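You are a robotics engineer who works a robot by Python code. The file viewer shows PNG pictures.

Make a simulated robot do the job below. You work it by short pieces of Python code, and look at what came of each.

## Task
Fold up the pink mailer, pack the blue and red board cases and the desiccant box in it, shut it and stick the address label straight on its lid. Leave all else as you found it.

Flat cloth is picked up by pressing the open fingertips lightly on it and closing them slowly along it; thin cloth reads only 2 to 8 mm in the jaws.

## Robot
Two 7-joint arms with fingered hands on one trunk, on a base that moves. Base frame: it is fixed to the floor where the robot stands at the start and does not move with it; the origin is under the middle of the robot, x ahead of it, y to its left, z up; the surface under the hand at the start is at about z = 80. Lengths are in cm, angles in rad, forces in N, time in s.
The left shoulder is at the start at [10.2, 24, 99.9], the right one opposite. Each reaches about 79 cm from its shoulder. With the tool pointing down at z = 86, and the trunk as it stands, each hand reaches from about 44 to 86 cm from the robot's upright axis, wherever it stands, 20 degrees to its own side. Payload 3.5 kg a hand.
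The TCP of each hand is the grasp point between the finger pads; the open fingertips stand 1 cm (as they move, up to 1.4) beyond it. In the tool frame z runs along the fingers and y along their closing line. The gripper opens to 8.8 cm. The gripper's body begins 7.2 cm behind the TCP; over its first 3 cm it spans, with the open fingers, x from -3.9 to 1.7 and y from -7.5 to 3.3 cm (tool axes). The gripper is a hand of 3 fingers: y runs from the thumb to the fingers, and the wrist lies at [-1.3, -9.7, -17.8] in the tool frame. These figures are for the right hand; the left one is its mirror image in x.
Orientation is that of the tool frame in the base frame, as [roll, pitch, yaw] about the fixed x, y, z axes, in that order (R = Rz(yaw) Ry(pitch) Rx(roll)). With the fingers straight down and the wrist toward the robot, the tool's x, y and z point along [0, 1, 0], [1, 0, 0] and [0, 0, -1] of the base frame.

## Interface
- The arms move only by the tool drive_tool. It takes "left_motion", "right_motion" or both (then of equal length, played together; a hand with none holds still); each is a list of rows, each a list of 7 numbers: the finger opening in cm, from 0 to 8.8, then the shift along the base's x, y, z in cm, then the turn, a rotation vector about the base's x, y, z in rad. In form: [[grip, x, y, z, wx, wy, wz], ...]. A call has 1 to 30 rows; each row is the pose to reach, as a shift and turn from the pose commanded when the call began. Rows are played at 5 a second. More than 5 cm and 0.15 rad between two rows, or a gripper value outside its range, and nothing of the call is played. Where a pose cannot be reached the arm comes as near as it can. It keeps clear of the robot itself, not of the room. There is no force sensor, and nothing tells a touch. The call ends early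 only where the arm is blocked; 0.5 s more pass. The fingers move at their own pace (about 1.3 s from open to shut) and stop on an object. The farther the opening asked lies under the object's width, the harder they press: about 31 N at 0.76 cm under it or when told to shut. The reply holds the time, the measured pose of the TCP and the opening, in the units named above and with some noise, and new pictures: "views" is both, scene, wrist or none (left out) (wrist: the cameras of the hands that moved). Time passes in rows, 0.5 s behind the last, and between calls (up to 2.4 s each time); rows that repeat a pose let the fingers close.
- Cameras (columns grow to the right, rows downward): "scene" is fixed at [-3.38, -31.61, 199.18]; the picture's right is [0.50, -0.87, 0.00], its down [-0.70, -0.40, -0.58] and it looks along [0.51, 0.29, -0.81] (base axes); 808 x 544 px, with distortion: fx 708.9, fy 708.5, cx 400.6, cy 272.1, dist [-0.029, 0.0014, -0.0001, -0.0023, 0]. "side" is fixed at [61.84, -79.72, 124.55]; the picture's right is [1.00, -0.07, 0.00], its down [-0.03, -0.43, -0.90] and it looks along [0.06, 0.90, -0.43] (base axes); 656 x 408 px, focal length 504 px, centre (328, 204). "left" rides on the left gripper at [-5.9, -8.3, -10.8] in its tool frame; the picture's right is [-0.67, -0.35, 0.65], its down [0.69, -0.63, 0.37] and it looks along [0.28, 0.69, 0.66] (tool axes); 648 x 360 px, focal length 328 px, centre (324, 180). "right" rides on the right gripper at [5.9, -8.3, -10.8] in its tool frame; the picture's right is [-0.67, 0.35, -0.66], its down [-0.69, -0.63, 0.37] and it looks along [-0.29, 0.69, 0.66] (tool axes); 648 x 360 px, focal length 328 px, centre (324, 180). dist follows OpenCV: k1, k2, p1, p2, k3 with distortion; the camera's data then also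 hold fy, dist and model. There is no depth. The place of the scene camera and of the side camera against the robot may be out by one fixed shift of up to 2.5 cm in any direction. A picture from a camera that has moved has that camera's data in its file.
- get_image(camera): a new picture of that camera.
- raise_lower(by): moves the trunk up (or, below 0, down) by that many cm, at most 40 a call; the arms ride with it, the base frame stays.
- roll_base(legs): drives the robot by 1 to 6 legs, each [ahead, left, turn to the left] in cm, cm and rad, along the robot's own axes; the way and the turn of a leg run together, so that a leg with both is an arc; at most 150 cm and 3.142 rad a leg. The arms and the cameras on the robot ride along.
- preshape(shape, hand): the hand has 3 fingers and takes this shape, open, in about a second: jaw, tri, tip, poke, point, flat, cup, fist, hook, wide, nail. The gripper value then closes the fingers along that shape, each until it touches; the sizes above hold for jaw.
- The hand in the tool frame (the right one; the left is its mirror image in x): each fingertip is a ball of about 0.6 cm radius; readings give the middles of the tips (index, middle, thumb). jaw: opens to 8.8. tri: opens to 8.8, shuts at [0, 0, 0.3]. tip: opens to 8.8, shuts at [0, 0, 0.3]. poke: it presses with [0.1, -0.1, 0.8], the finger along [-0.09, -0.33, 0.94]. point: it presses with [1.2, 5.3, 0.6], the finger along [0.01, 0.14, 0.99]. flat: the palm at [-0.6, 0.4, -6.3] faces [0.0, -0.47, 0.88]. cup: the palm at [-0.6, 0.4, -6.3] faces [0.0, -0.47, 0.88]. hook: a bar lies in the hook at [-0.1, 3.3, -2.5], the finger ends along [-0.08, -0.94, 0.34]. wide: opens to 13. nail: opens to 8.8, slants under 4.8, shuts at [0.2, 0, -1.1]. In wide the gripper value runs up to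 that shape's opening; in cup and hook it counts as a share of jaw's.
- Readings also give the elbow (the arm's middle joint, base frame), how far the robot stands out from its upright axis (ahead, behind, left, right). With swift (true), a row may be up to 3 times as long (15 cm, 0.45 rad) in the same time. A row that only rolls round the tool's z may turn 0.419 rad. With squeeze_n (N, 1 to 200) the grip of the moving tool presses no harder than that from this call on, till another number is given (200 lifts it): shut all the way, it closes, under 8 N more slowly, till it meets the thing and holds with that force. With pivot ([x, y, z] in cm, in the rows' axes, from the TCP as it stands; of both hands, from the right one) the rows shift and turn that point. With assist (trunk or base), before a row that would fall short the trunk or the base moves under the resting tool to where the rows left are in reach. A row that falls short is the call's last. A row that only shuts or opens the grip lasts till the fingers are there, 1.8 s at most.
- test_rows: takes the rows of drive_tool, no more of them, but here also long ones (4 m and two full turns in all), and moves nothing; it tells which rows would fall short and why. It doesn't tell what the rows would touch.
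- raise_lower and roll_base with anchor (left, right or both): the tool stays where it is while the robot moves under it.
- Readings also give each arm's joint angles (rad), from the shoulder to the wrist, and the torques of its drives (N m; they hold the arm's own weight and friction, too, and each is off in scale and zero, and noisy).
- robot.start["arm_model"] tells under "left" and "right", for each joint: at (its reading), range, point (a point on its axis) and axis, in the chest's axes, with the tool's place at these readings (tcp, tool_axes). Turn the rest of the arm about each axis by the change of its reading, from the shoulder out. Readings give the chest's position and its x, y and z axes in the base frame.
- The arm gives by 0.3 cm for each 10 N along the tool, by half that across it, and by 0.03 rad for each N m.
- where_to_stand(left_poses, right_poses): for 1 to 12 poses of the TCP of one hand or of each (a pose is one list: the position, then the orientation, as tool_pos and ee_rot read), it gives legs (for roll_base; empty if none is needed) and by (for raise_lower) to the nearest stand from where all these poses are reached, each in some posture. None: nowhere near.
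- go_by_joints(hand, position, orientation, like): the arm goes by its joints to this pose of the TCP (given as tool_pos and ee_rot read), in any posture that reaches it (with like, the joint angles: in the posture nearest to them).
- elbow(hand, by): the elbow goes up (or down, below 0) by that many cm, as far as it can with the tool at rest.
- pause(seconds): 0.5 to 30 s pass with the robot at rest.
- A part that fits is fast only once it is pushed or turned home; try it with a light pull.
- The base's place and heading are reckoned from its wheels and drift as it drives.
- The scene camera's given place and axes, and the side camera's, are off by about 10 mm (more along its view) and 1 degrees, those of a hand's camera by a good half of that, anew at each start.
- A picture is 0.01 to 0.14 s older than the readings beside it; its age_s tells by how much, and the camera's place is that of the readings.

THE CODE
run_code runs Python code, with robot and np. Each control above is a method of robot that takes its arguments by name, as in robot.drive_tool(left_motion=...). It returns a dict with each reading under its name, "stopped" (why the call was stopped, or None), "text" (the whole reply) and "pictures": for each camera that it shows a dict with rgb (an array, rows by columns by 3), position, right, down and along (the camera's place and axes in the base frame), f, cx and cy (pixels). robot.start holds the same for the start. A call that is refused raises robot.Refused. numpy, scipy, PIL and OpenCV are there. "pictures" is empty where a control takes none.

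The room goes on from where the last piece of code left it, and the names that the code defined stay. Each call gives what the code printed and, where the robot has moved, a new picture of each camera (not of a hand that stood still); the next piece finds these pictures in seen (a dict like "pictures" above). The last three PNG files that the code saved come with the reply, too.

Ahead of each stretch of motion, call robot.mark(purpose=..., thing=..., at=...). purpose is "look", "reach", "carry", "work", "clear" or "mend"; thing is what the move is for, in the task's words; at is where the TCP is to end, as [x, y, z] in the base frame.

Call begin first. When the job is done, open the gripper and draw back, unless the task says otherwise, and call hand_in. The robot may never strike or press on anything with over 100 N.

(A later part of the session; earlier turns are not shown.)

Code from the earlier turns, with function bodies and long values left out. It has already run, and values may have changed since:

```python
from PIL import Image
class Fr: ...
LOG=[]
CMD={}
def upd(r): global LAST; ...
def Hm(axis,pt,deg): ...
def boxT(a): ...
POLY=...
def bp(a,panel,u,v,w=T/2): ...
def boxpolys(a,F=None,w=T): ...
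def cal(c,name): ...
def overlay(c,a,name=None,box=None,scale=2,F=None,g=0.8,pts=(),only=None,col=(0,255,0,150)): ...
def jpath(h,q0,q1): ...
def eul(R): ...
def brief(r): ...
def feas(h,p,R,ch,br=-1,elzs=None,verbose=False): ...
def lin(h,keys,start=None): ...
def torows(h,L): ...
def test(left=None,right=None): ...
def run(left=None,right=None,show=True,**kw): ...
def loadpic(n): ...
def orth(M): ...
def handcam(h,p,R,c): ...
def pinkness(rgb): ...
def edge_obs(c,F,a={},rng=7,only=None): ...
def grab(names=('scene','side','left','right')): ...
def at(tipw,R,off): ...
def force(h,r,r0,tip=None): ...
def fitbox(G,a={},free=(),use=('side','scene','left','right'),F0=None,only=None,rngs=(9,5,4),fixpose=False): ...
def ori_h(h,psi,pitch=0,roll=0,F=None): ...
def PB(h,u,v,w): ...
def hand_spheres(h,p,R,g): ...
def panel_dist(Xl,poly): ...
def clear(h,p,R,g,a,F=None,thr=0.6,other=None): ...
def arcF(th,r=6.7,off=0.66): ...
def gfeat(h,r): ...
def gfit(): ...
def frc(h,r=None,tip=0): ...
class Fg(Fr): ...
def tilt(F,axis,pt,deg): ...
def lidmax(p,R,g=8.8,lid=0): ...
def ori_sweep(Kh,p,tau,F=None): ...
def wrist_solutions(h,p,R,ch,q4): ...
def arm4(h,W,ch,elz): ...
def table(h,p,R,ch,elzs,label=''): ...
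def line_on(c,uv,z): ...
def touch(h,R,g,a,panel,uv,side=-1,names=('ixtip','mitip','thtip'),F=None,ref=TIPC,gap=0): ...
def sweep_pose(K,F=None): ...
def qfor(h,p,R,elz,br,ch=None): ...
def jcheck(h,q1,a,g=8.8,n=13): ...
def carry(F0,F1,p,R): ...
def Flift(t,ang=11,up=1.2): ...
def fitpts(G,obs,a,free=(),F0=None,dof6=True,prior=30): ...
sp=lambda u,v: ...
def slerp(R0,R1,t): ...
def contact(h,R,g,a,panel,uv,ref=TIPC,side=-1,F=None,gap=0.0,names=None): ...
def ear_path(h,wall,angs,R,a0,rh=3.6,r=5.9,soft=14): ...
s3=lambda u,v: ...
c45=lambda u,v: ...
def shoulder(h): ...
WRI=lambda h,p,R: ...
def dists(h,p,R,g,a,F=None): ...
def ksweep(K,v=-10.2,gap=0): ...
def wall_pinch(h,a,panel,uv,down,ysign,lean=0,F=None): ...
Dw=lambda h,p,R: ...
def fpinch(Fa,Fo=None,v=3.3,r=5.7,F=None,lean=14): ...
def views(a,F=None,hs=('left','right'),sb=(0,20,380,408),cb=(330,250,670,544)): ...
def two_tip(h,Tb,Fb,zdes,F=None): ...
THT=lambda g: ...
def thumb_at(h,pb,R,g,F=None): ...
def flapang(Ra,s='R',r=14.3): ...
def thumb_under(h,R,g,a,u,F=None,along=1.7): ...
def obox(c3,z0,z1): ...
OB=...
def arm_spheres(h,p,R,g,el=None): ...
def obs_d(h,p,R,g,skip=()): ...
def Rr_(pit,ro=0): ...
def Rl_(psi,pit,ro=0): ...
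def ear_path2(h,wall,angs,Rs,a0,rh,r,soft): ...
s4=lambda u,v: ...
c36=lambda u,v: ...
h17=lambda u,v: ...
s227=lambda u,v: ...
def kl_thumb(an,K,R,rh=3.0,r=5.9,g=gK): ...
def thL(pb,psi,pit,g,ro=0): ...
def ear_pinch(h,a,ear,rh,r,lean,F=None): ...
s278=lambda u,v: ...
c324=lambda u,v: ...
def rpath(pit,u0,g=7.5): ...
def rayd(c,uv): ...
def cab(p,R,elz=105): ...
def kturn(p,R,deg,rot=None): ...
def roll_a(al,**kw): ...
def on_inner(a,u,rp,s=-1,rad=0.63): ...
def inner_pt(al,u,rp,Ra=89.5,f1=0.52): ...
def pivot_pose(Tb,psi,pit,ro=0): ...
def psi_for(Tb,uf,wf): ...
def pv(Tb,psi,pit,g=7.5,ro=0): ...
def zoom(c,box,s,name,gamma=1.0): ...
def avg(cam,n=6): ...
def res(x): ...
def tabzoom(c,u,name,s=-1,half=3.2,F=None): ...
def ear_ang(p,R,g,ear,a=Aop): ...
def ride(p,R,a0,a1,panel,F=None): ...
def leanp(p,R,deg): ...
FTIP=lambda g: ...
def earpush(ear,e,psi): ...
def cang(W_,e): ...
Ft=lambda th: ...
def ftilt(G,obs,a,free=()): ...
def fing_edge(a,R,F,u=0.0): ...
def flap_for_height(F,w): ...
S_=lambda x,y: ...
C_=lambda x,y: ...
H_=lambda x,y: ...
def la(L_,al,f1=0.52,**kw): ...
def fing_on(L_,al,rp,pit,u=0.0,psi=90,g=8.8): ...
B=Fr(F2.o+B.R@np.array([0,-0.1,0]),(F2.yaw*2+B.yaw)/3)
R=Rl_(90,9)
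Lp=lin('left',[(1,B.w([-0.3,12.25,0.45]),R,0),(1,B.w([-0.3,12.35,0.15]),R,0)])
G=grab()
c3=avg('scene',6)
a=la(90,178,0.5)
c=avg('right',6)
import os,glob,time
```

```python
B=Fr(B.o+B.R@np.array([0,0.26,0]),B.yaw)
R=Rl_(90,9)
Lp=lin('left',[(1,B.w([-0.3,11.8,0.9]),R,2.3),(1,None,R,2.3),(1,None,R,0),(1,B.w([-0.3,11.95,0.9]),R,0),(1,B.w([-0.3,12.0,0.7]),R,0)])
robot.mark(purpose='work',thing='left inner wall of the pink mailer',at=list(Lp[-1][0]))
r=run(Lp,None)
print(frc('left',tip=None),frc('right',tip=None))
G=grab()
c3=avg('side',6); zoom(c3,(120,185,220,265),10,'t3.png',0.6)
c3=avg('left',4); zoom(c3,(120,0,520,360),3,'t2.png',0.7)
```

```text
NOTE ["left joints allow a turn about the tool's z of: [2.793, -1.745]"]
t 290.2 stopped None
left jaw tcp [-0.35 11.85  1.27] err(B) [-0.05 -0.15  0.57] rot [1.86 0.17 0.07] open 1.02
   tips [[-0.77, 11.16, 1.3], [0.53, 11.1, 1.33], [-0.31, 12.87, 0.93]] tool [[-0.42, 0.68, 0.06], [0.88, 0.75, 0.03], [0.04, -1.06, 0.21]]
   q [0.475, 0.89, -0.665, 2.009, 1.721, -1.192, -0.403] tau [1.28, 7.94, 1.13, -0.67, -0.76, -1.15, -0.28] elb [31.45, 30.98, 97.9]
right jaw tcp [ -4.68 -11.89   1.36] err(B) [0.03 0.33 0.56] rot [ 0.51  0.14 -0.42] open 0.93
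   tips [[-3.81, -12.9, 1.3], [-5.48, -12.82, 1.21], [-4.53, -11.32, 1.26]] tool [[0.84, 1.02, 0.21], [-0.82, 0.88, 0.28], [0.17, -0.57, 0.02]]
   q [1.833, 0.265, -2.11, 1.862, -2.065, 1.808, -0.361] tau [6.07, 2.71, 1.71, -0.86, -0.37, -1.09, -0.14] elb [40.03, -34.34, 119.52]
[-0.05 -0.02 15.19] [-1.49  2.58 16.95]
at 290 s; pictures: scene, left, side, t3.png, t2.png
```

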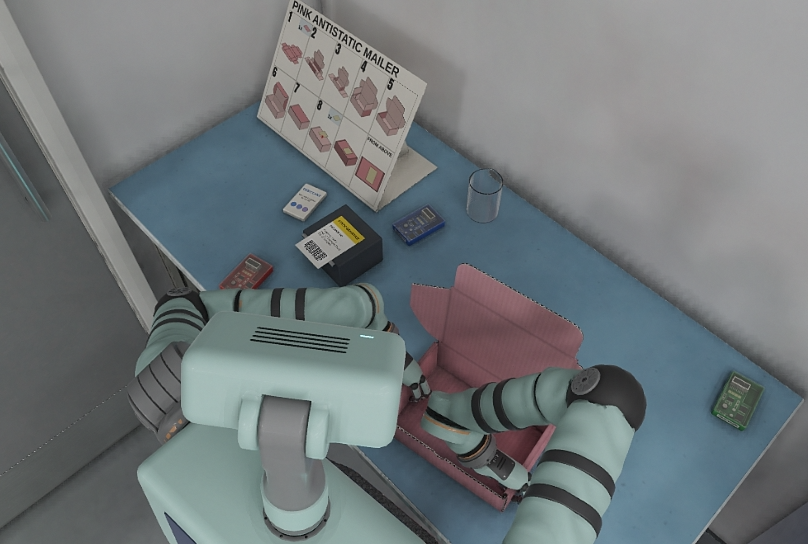

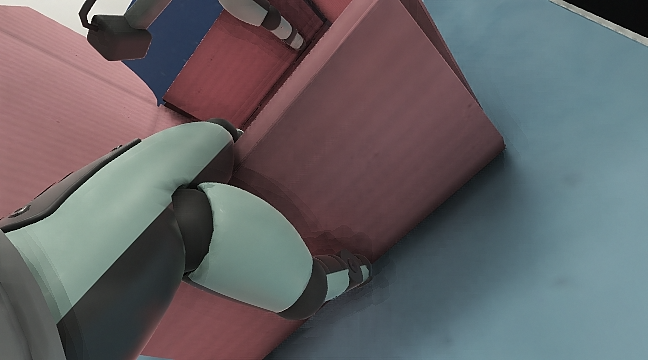

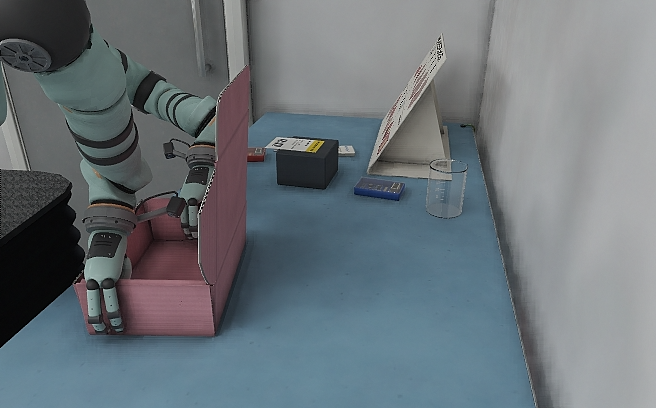

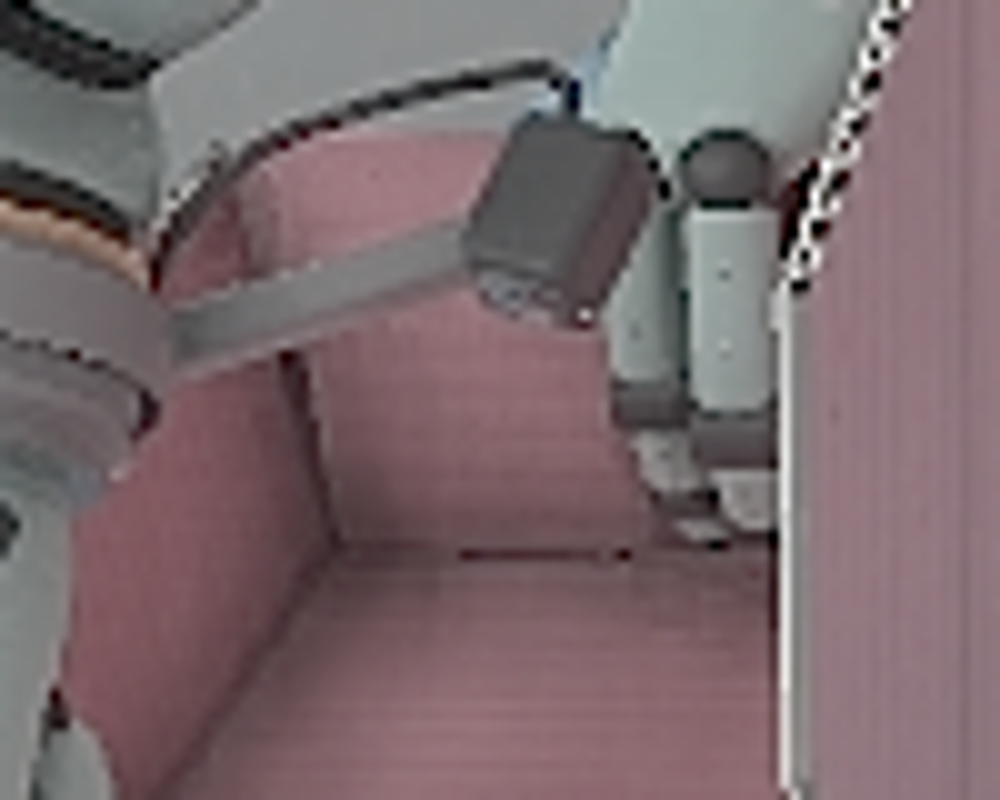

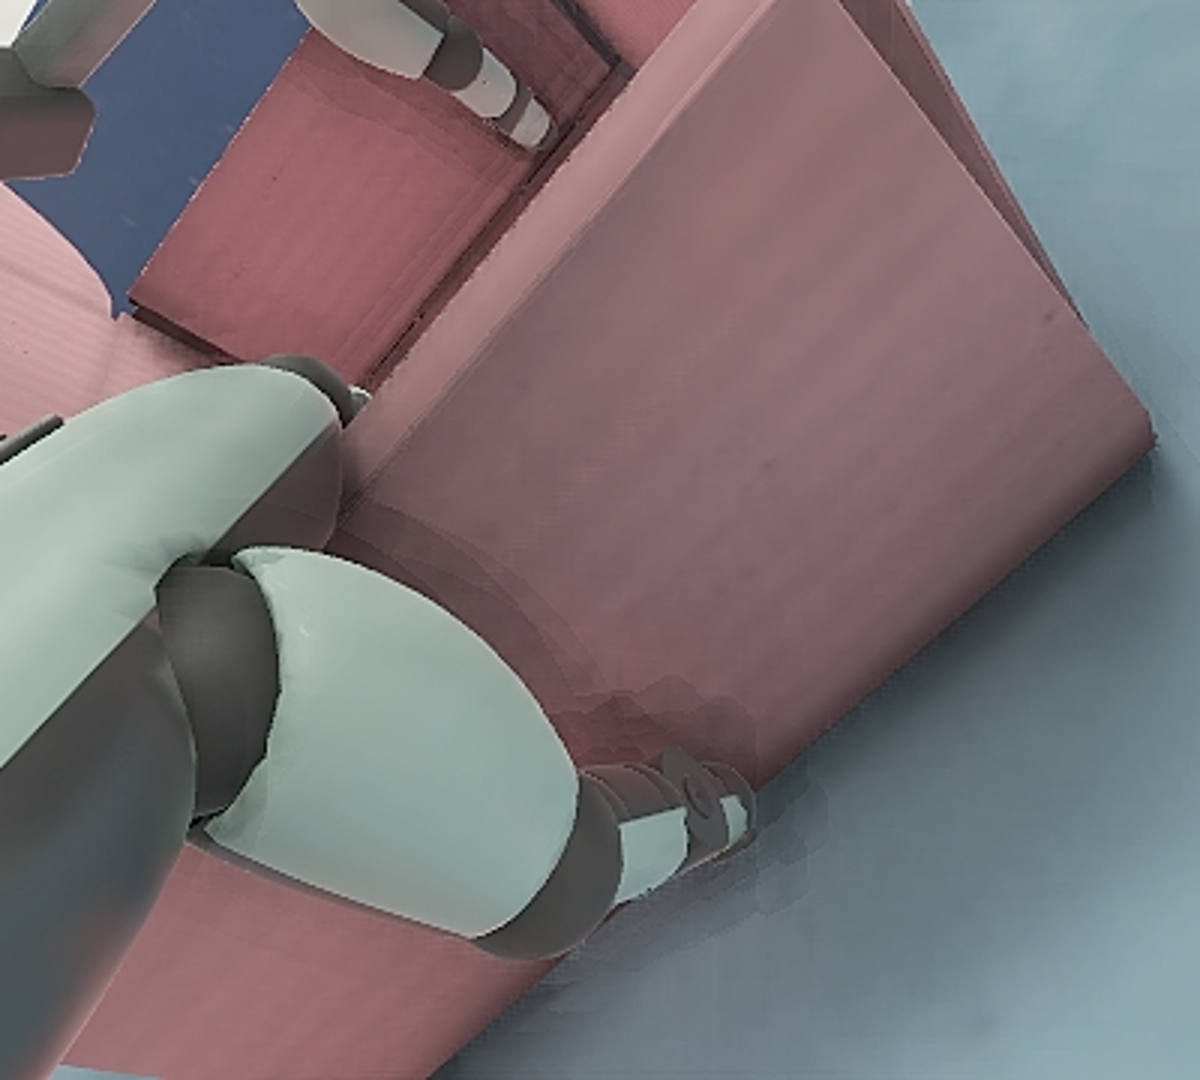

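```python
pr=B.l(CMD['right'][0]); print(pr)
Lp=lin('left',[(1,B.w([-0.3,11.95,0.3]),Rl_(90,9),0),(1,B.w([-0.3,11.95,0.0]),None,0)])
Rp=lin('right',[(1,B.w([pr[0],-12.05,0.45]),None,0),(1,B.w([pr[0],-12.0,0.15]),None,0)])
robot.mark(purpose='work',thing='tabs of the pink mailer',at=list(Lp[-1][0]))
r=run(Lp,Rp)
print(frc('left',tip=None),frc('right',tip=None))
G=grab()
c3=avg('side',6); zoom(c3,(120,185,220,265),10,'t3.png',0.6)
c=avg('right',6); tabzoom(c,4.25,'t1.png')
```

```text
[ -4.71 -12.22   0.8 ]
NOTE ["left joints allow a turn about the tool's z of: [2.793, -1.745]", "right joints allow a turn about the tool's z of: [3.665, -1.396]"]
t 290.8 stopped None
left jaw tcp [-0.27 11.87  1.13] err(B) [ 0.03 -0.08  1.13] rot [ 1.86 -0.23  0.25] open 1.01
   tips [[-0.69, 11.19, 1.15], [0.61, 11.13, 1.2], [-0.23, 12.9, 0.79]] tool [[-0.42, 0.68, 0.06], [0.88, 0.75, 0.03], [0.04, -1.06, 0.21]]
   q [0.476, 0.887, -0.668, 1.998, 1.717, -1.19, -0.412] tau [-1.89, 6.26, -3.13, -3.55, -1.43, -1.85, -0.37] elb [31.59, 30.88, 97.95]
right jaw tcp [ -4.71 -11.84   1.31] err(B) [0.01 0.16 1.16] rot [ 0.58 -0.09 -0.47] open 0.93
   tips [[-3.84, -12.85, 1.25], [-5.45, -12.91, 1.1], [-4.55, -11.27, 1.21]] tool [[0.84, 1.02, 0.21], [-0.77, 1.01, 0.36], [0.17, -0.57, 0.02]]
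   q [1.829, 0.262, -2.112, 1.85, -2.065, 1.806, -0.363] tau [0.75, -1.33, 2.87, -0.94, -0.77, -3.87, -0.41] elb [40.19, -34.53, 119.34]
[-0.55  5.43 30.45] [-0.33 -4.45 35.77]
at 291 s; pictures: scene, side, t3.png, t1.png
```

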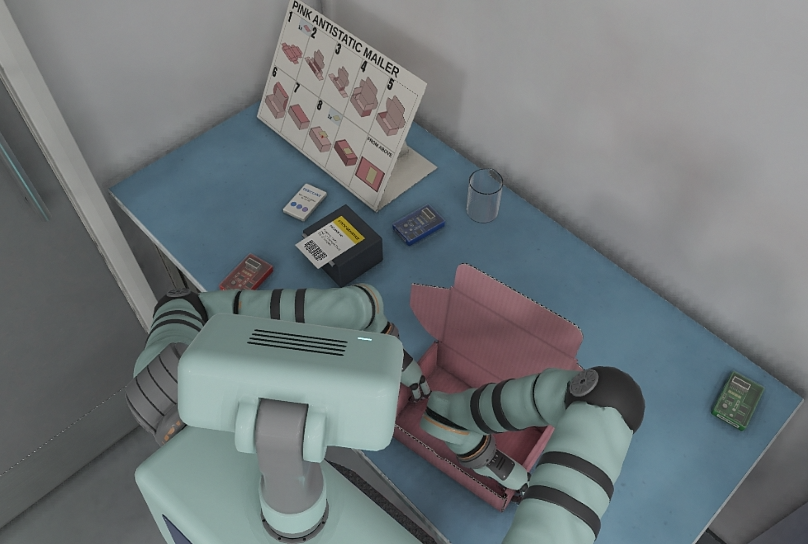

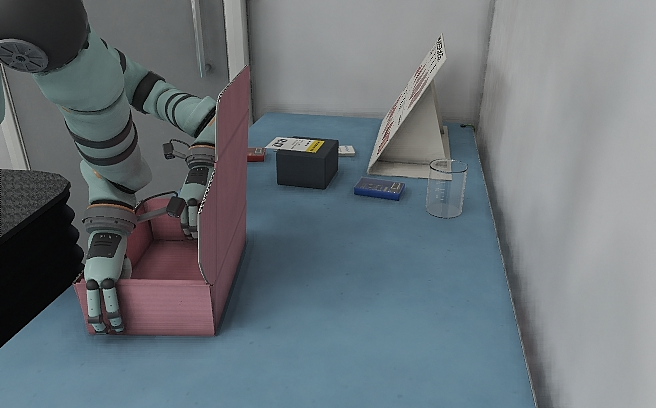

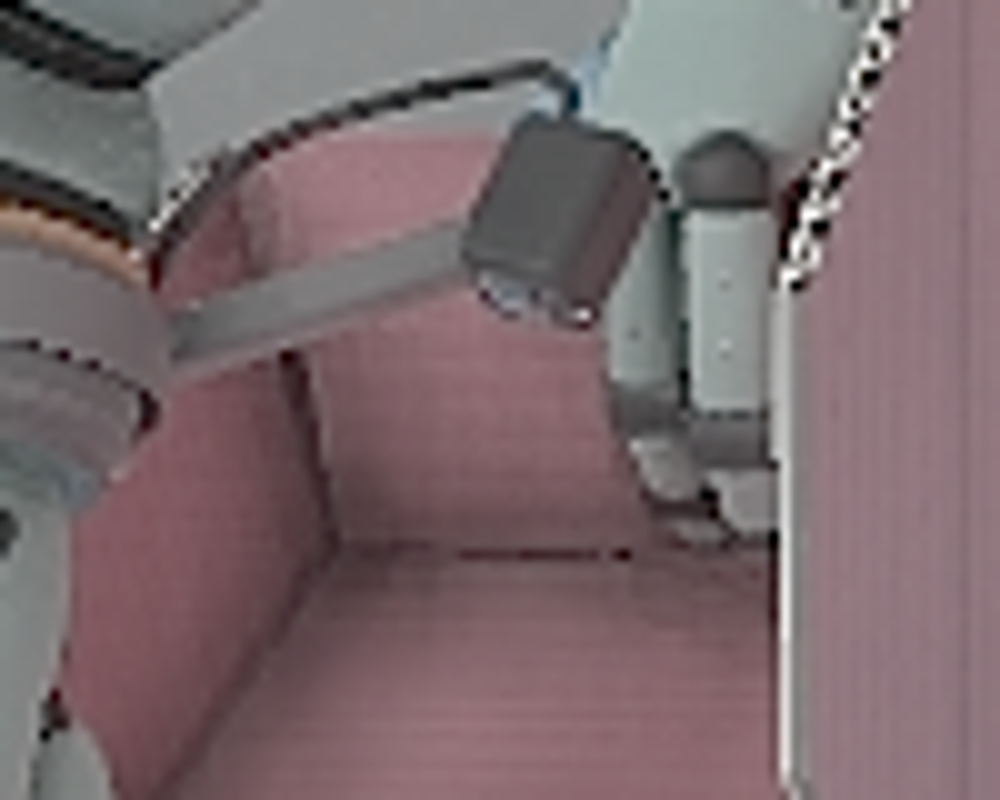

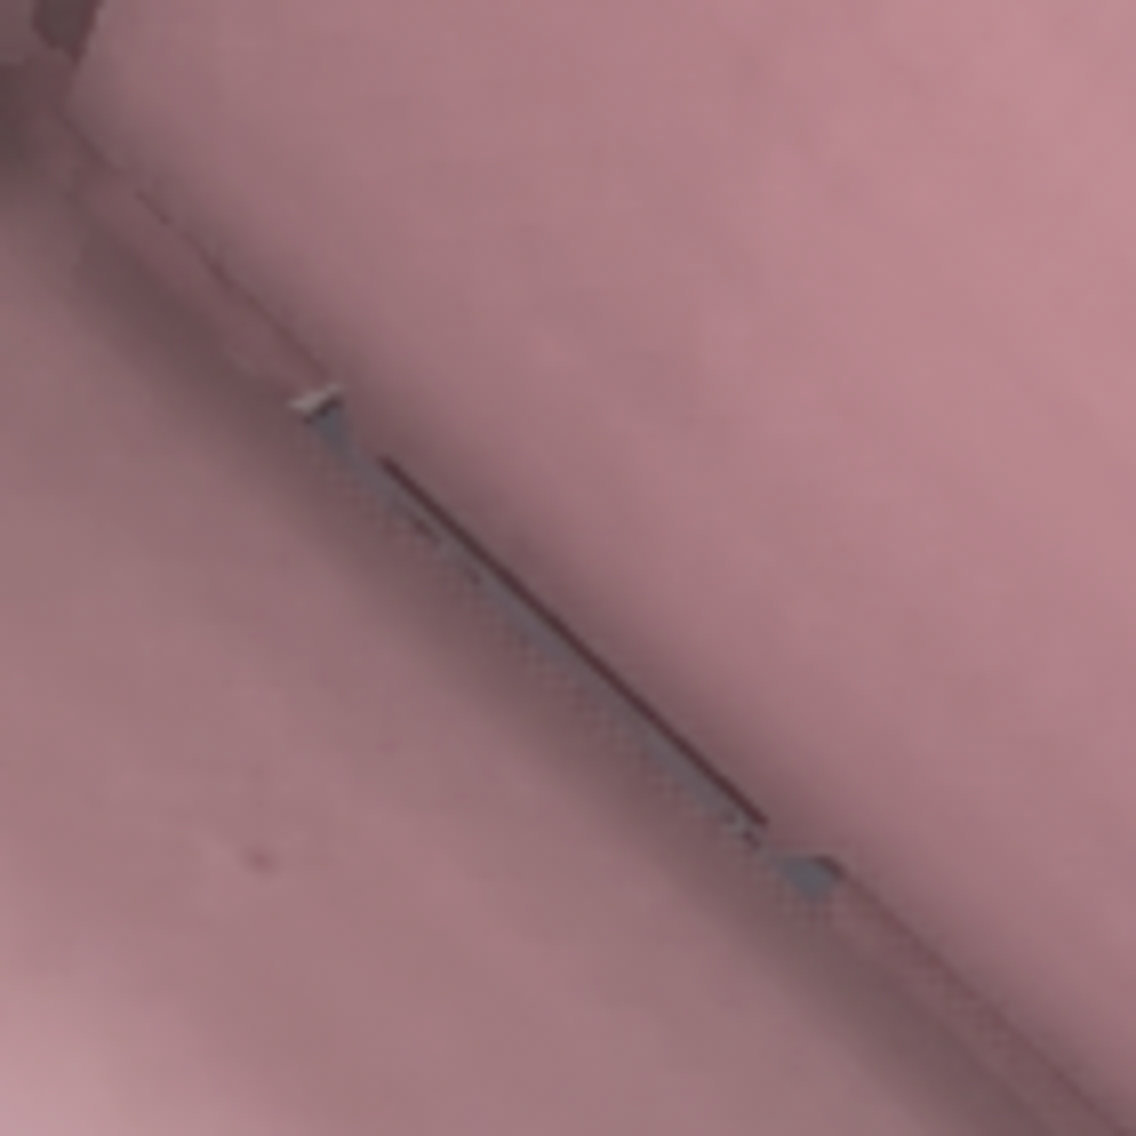

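```python
Lp=lin('left',[(1,None,None,2.6),(1,B.w([-0.3,11.95,0.8]),None,2.6)])
Rp=lin('right',[(1,None,None,2.6),(1,B.w([pr[0],-12.0,0.95]),None,2.6)])
robot.mark(purpose='work',thing='tabs of the pink mailer',at=list(Lp[-1][0]))
r=run(Lp,Rp)
print(frc('left',tip=None),frc('right',tip=None))
G=grab()
c3=avg('side',6); zoom(c3,(120,185,220,265),10,'t3.png',0.6)
c=avg('right',6); tabzoom(c,4.25,'t1.png')
```

```text
NOTE ["left joints allow a turn about the tool's z of: [2.793, -1.745]", "right joints allow a turn about the tool's z of: [3.665, -1.396]"]
t 292.6 stopped None
left jaw tcp [-0.28 11.78  1.26] err(B) [ 0.02 -0.17  0.46] rot [ 0.31 -0.29 -0.15] open 2.66
   tips [[-0.74, 9.88, 1.11], [0.52, 9.97, 1.13], [-0.41, 13.84, 0.74]] tool [[-0.45, 1.86, 0.43], [0.81, 1.77, 0.41], [-0.14, -2.11, 0.2]]
   q [0.461, 0.887, -0.654, 2.005, 1.733, -1.173, -0.443] tau [3.11, 7.56, 2.66, -0.8, -0.94, -1.15, -0.14] elb [31.29, 30.99, 97.53]
right jaw tcp [ -4.53 -11.93   1.61] err(B) [0.19 0.07 0.66] rot [ 0.06 -0.22 -0.3 ] open 2.48
   tips [[-3.97, -13.79, 1.52], [-5.36, -13.94, 1.58], [-4.56, -10.16, 1.12]] tool [[0.5, 1.84, 0.38], [-0.9, 1.95, 0.33], [0.02, -1.83, 0.22]]
   q [1.838, 0.257, -2.114, 1.859, -2.065, 1.812, -0.358] tau [6.97, 2.28, 3.17, -1.29, -0.45, -1.45, -0.27] elb [39.92, -34.36, 119.62]
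[-0.97 -1.9  11.92] [-1.06 -1.07 15.58]
at 293 s; pictures: scene, right, left, side, t3.png, t1.png
```

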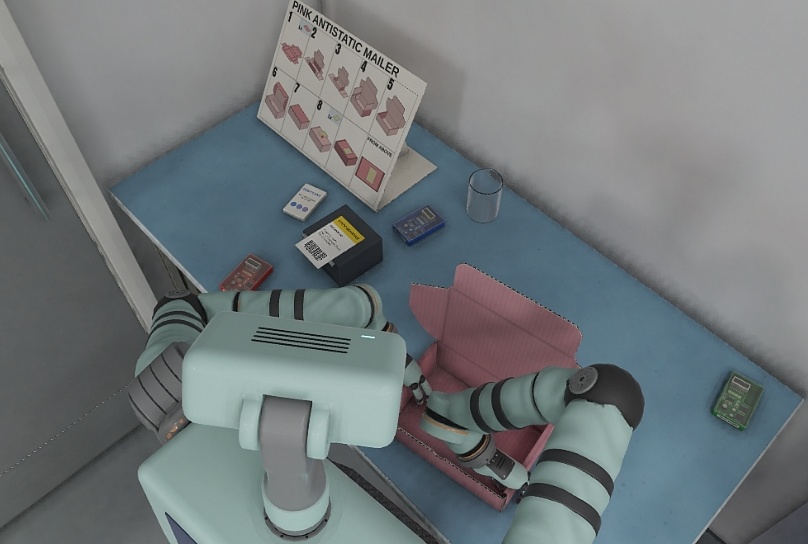

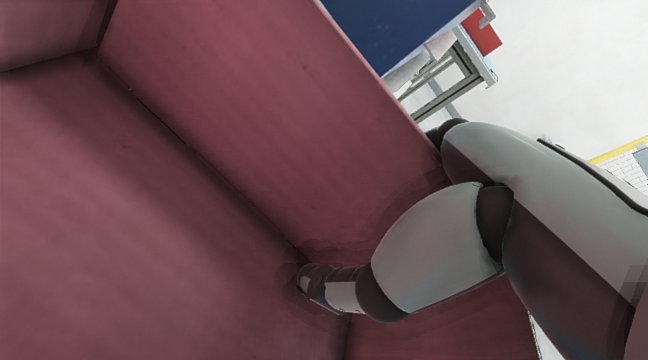

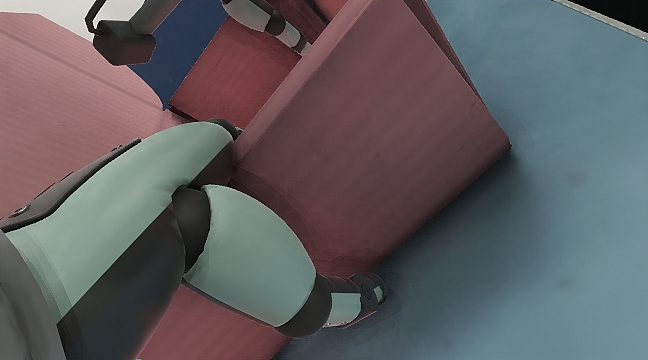

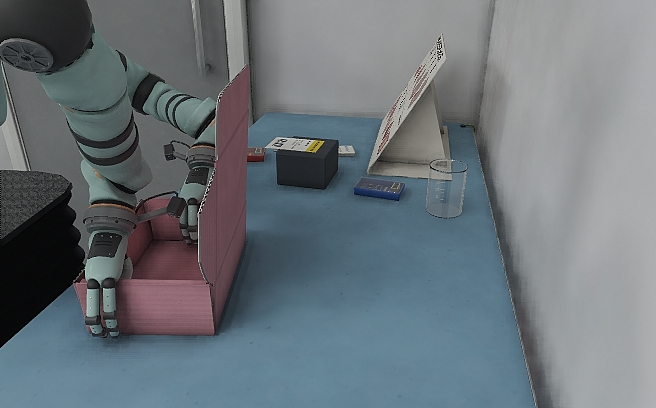

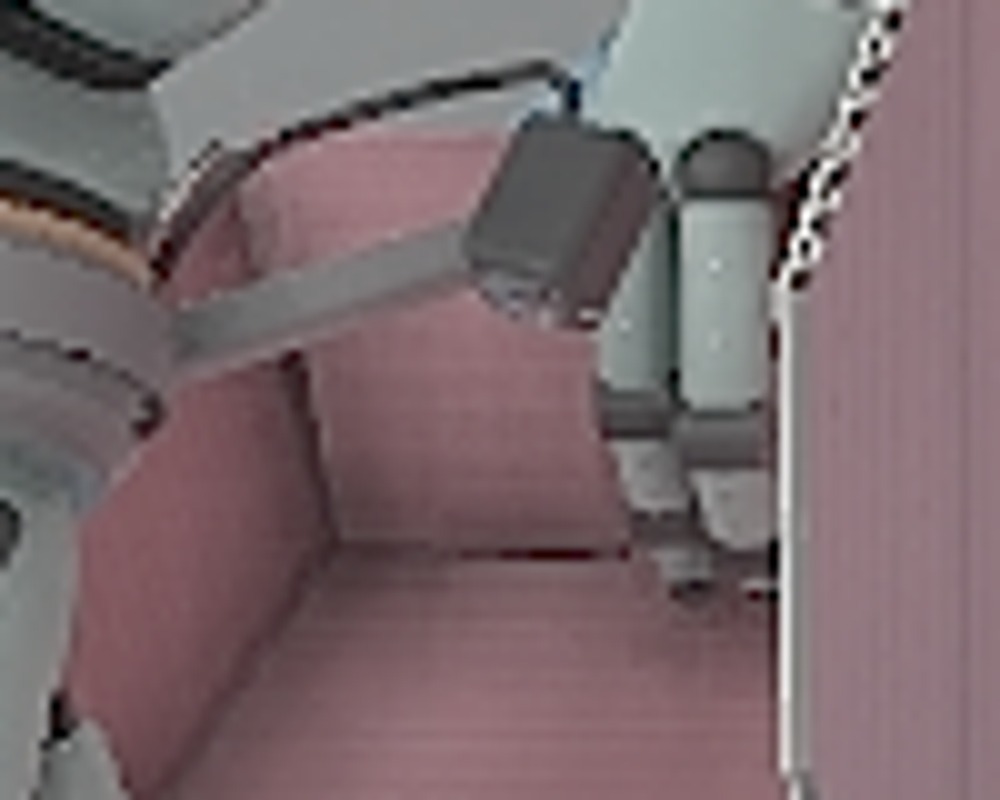

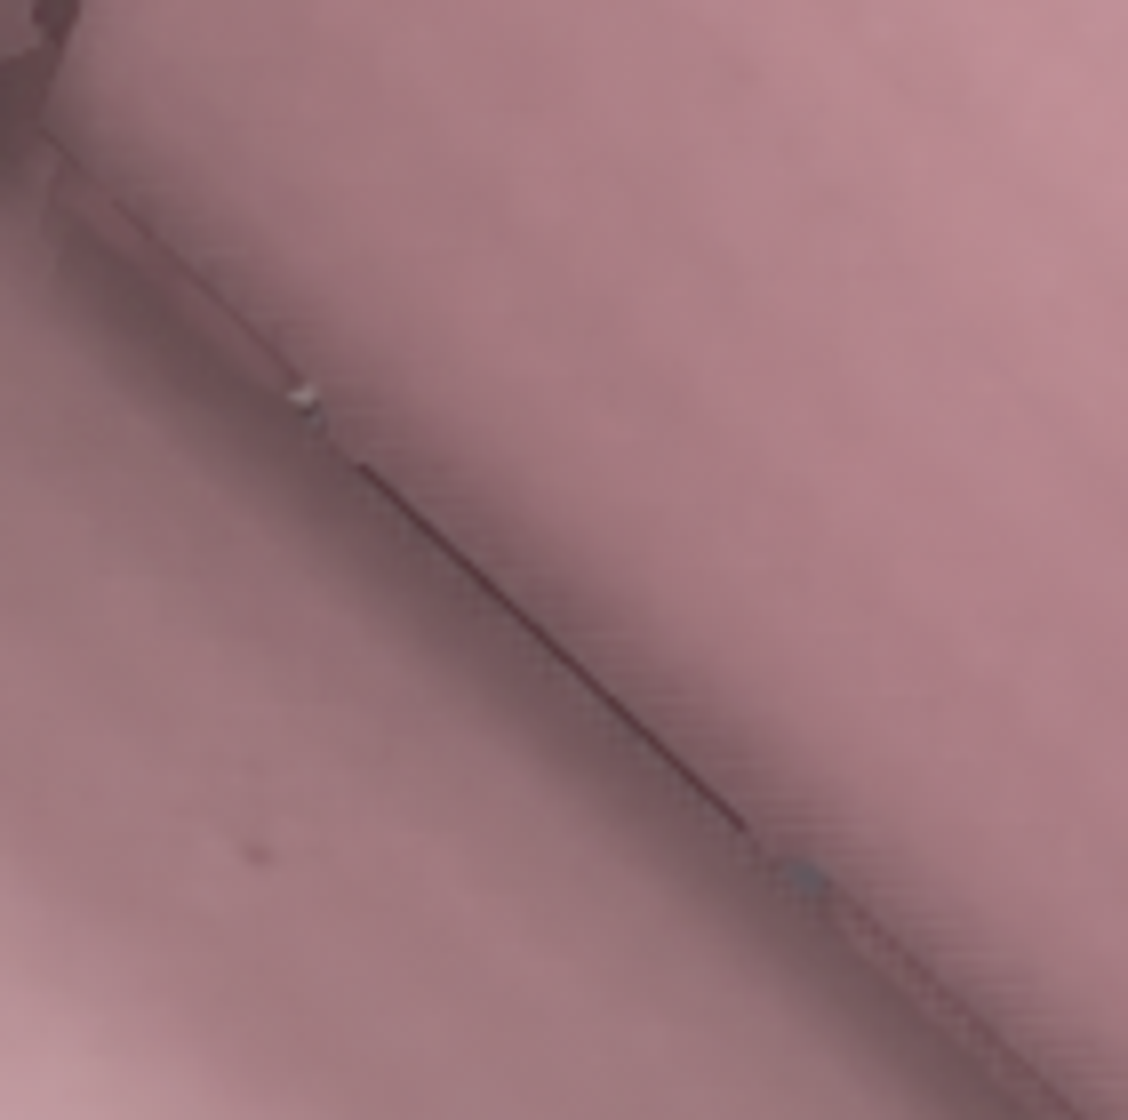

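```python
Lp=lin('left',[(1,B.w([-0.3,11.95,2.0]),None,2.6),(1,B.w([-0.3,11.95,4.0]),None,3.0)])
Rp=lin('right',[(1,B.w([pr[0],-12.0,2.2]),None,2.6),(1,B.w([pr[0],-12.0,4.2]),None,3.0)])
robot.mark(purpose='clear',thing='side walls of the pink mailer',at=list(Lp[-1][0]))
r=run(Lp,Rp)
print(frc('left',tip=None),frc('right',tip=None))
G=grab()
c3=avg('side',6); zoom(c3,(60,180,260,350),5,'t3.png',0.6)
c=avg('right',6); tabzoom(c,4.25,'t1.png')
```

```text
NOTE ["left joints allow a turn about the tool's z of: [2.793, -1.745]", "right joints allow a turn about the tool's z of: [3.665, -1.396]"]
t 294.2 stopped None
left jaw tcp [-0.29 11.82  3.84] err(B) [ 0.01 -0.13 -0.16] rot [-0.03  0.11 -0.04] open 2.76
   tips [[-0.77, 9.72, 3.81], [0.59, 9.63, 3.81], [-0.27, 14.01, 3.12]] tool [[-0.47, 2.07, 0.36], [0.89, 2.16, 0.37], [0.02, -2.27, 0.37]]
   q [0.49, 0.934, -0.639, 2.066, 1.772, -1.187, -0.377] tau [7.64, 5.23, 5.57, 3.01, 0.36, 0.36, 0.0] elb [32.13, 31.64, 99.19]
right jaw tcp [ -4.72 -11.94   4.24] err(B) [-0.    0.06  0.04] rot [ 0.11  0.07 -0.01] open 2.87
   tips [[-4.04, -13.97, 4.07], [-5.59, -13.94, 4.19], [-4.79, -9.8, 3.7]] tool [[0.6, 2.0, 0.48], [-0.95, 1.94, 0.35], [0.01, -2.2, 0.21]]
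   q [1.902, 0.297, -2.084, 1.929, -2.03, 1.834, -0.368] tau [10.73, 4.01, 4.03, -0.88, 0.05, 0.28, 0.06] elb [39.76, -34.69, 121.94]
[-0.25  1.2  -0.2 ] [-0.7   0.46  0.06]
at 294 s; pictures: scene, right, left, side, t3.png, t1.png
```

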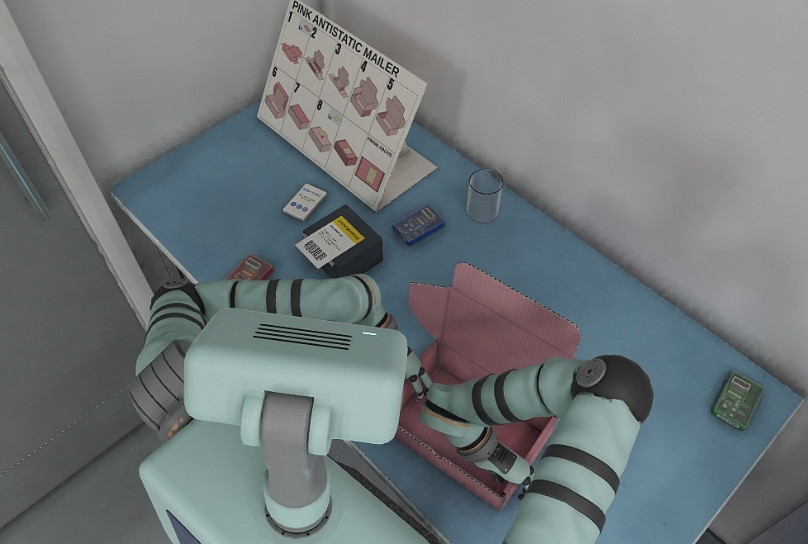

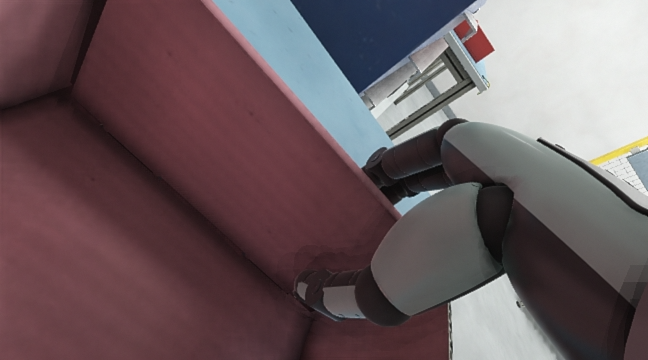

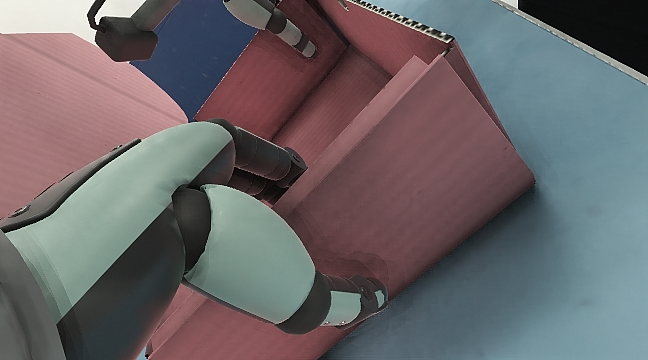

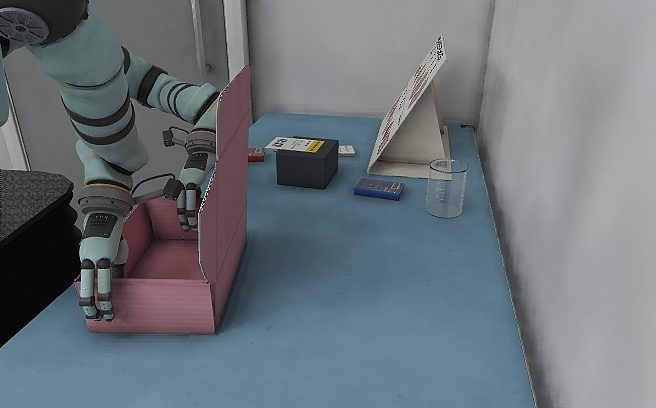

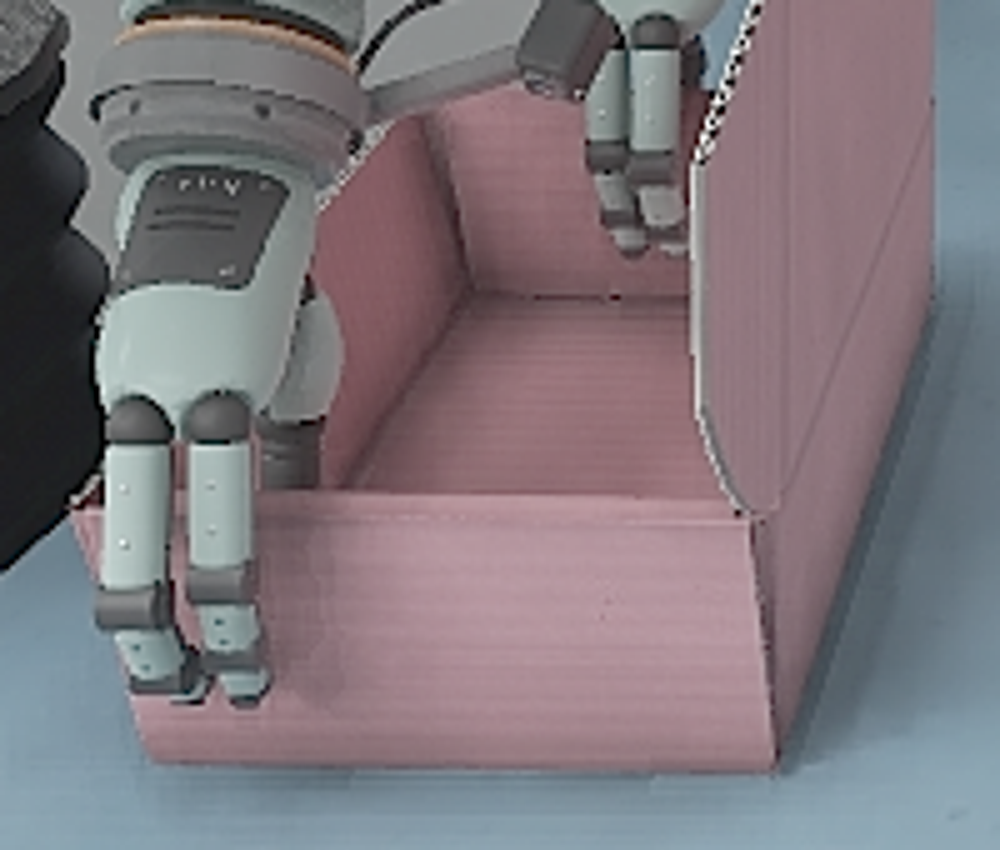

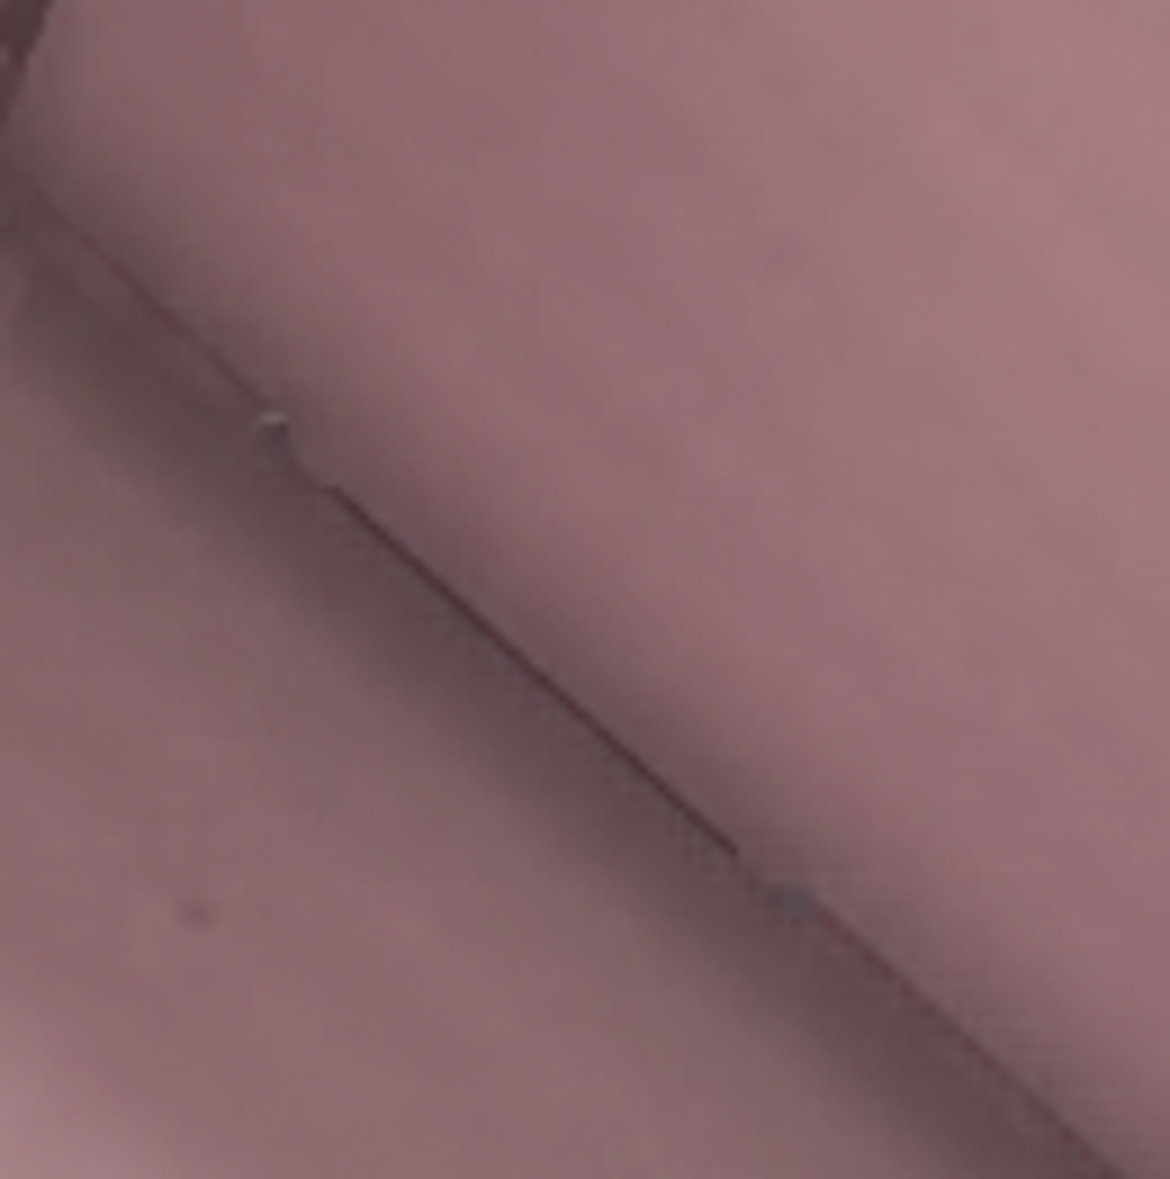

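```python
sc=avg('scene',12); sd=avg('side',10)
zoom(sc,(250,0,440,215),6,'t1.png',0.9)
zoom(sc,(200,160,520,320),4,'t2.png',0.8)
zoom(sd,(230,110,480,230),5,'t3.png',0.8)
for k in('WL','flap','lid','L2','F'): print(k,np.round(POLY[k],2).tolist())
print(OB)
```

```text
WL [[16.0, 11.3], [16.2, 12.5], [17.0, 14.1], [19.0, 15.9], [22.7, 18.05], [28.35, 18.05], [30.7, 11.3]]
flap [[31.4, -10.85], [31.4, 10.85], [36.4, 10.85], [37.9, 10.2], [38.55, 8.7], [38.55, -8.7], [37.9, -10.2], [36.4, -10.85]]
lid [[15.7, -11.3], [15.7, 11.3], [31.4, 11.3], [31.4, -11.3]]
L2 [[-7.75, 20.75], [7.75, 20.75], [7.45, 28.2], [5.8, 28.2], [5.5, 28.55], [3.0, 28.55], [2.7, 28.2], [-2.7, 28.2], [-3.0, 28.55], [-5.5, 28.55], [-5.8, 28.2], [-7.45, 28.2]]
F [[-8.05, -12.05], [-8.05, 12.05], [-15.7, 12.05], [-15.7, 1.05], [-15.0, 0.8], [-14.65, 0.0], [-15.0, -0.8], [-15.7, -1.05], [-15.7, -12.05]]
{'label': (array([56.5, 22.2]), array([10.8, -3.7]), array([2.4, 7.3]), 87.0, 87.6), 'disp': (array([59.1, 19.2]), array([10.2, -3.6]), array([ 3.6, 10.1]), 80, 87.4), 'red': (array([44.3, 24.7]), array([ 8.7 , -3.75]), array([2.3 , 5.45]), 80, 81.7), 'blue': (array([74.9 , 13.45]), array([ 8.75, -4.  ]), array([2.3 , 5.05]), 80, 81.6), 'desi': (array([69. , 35.5]), array([9.5, 0. ]), array([0. , 6.2]), 80, 81)}
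at 294 s; pictures: t1.png, t2.png, t3.png
```

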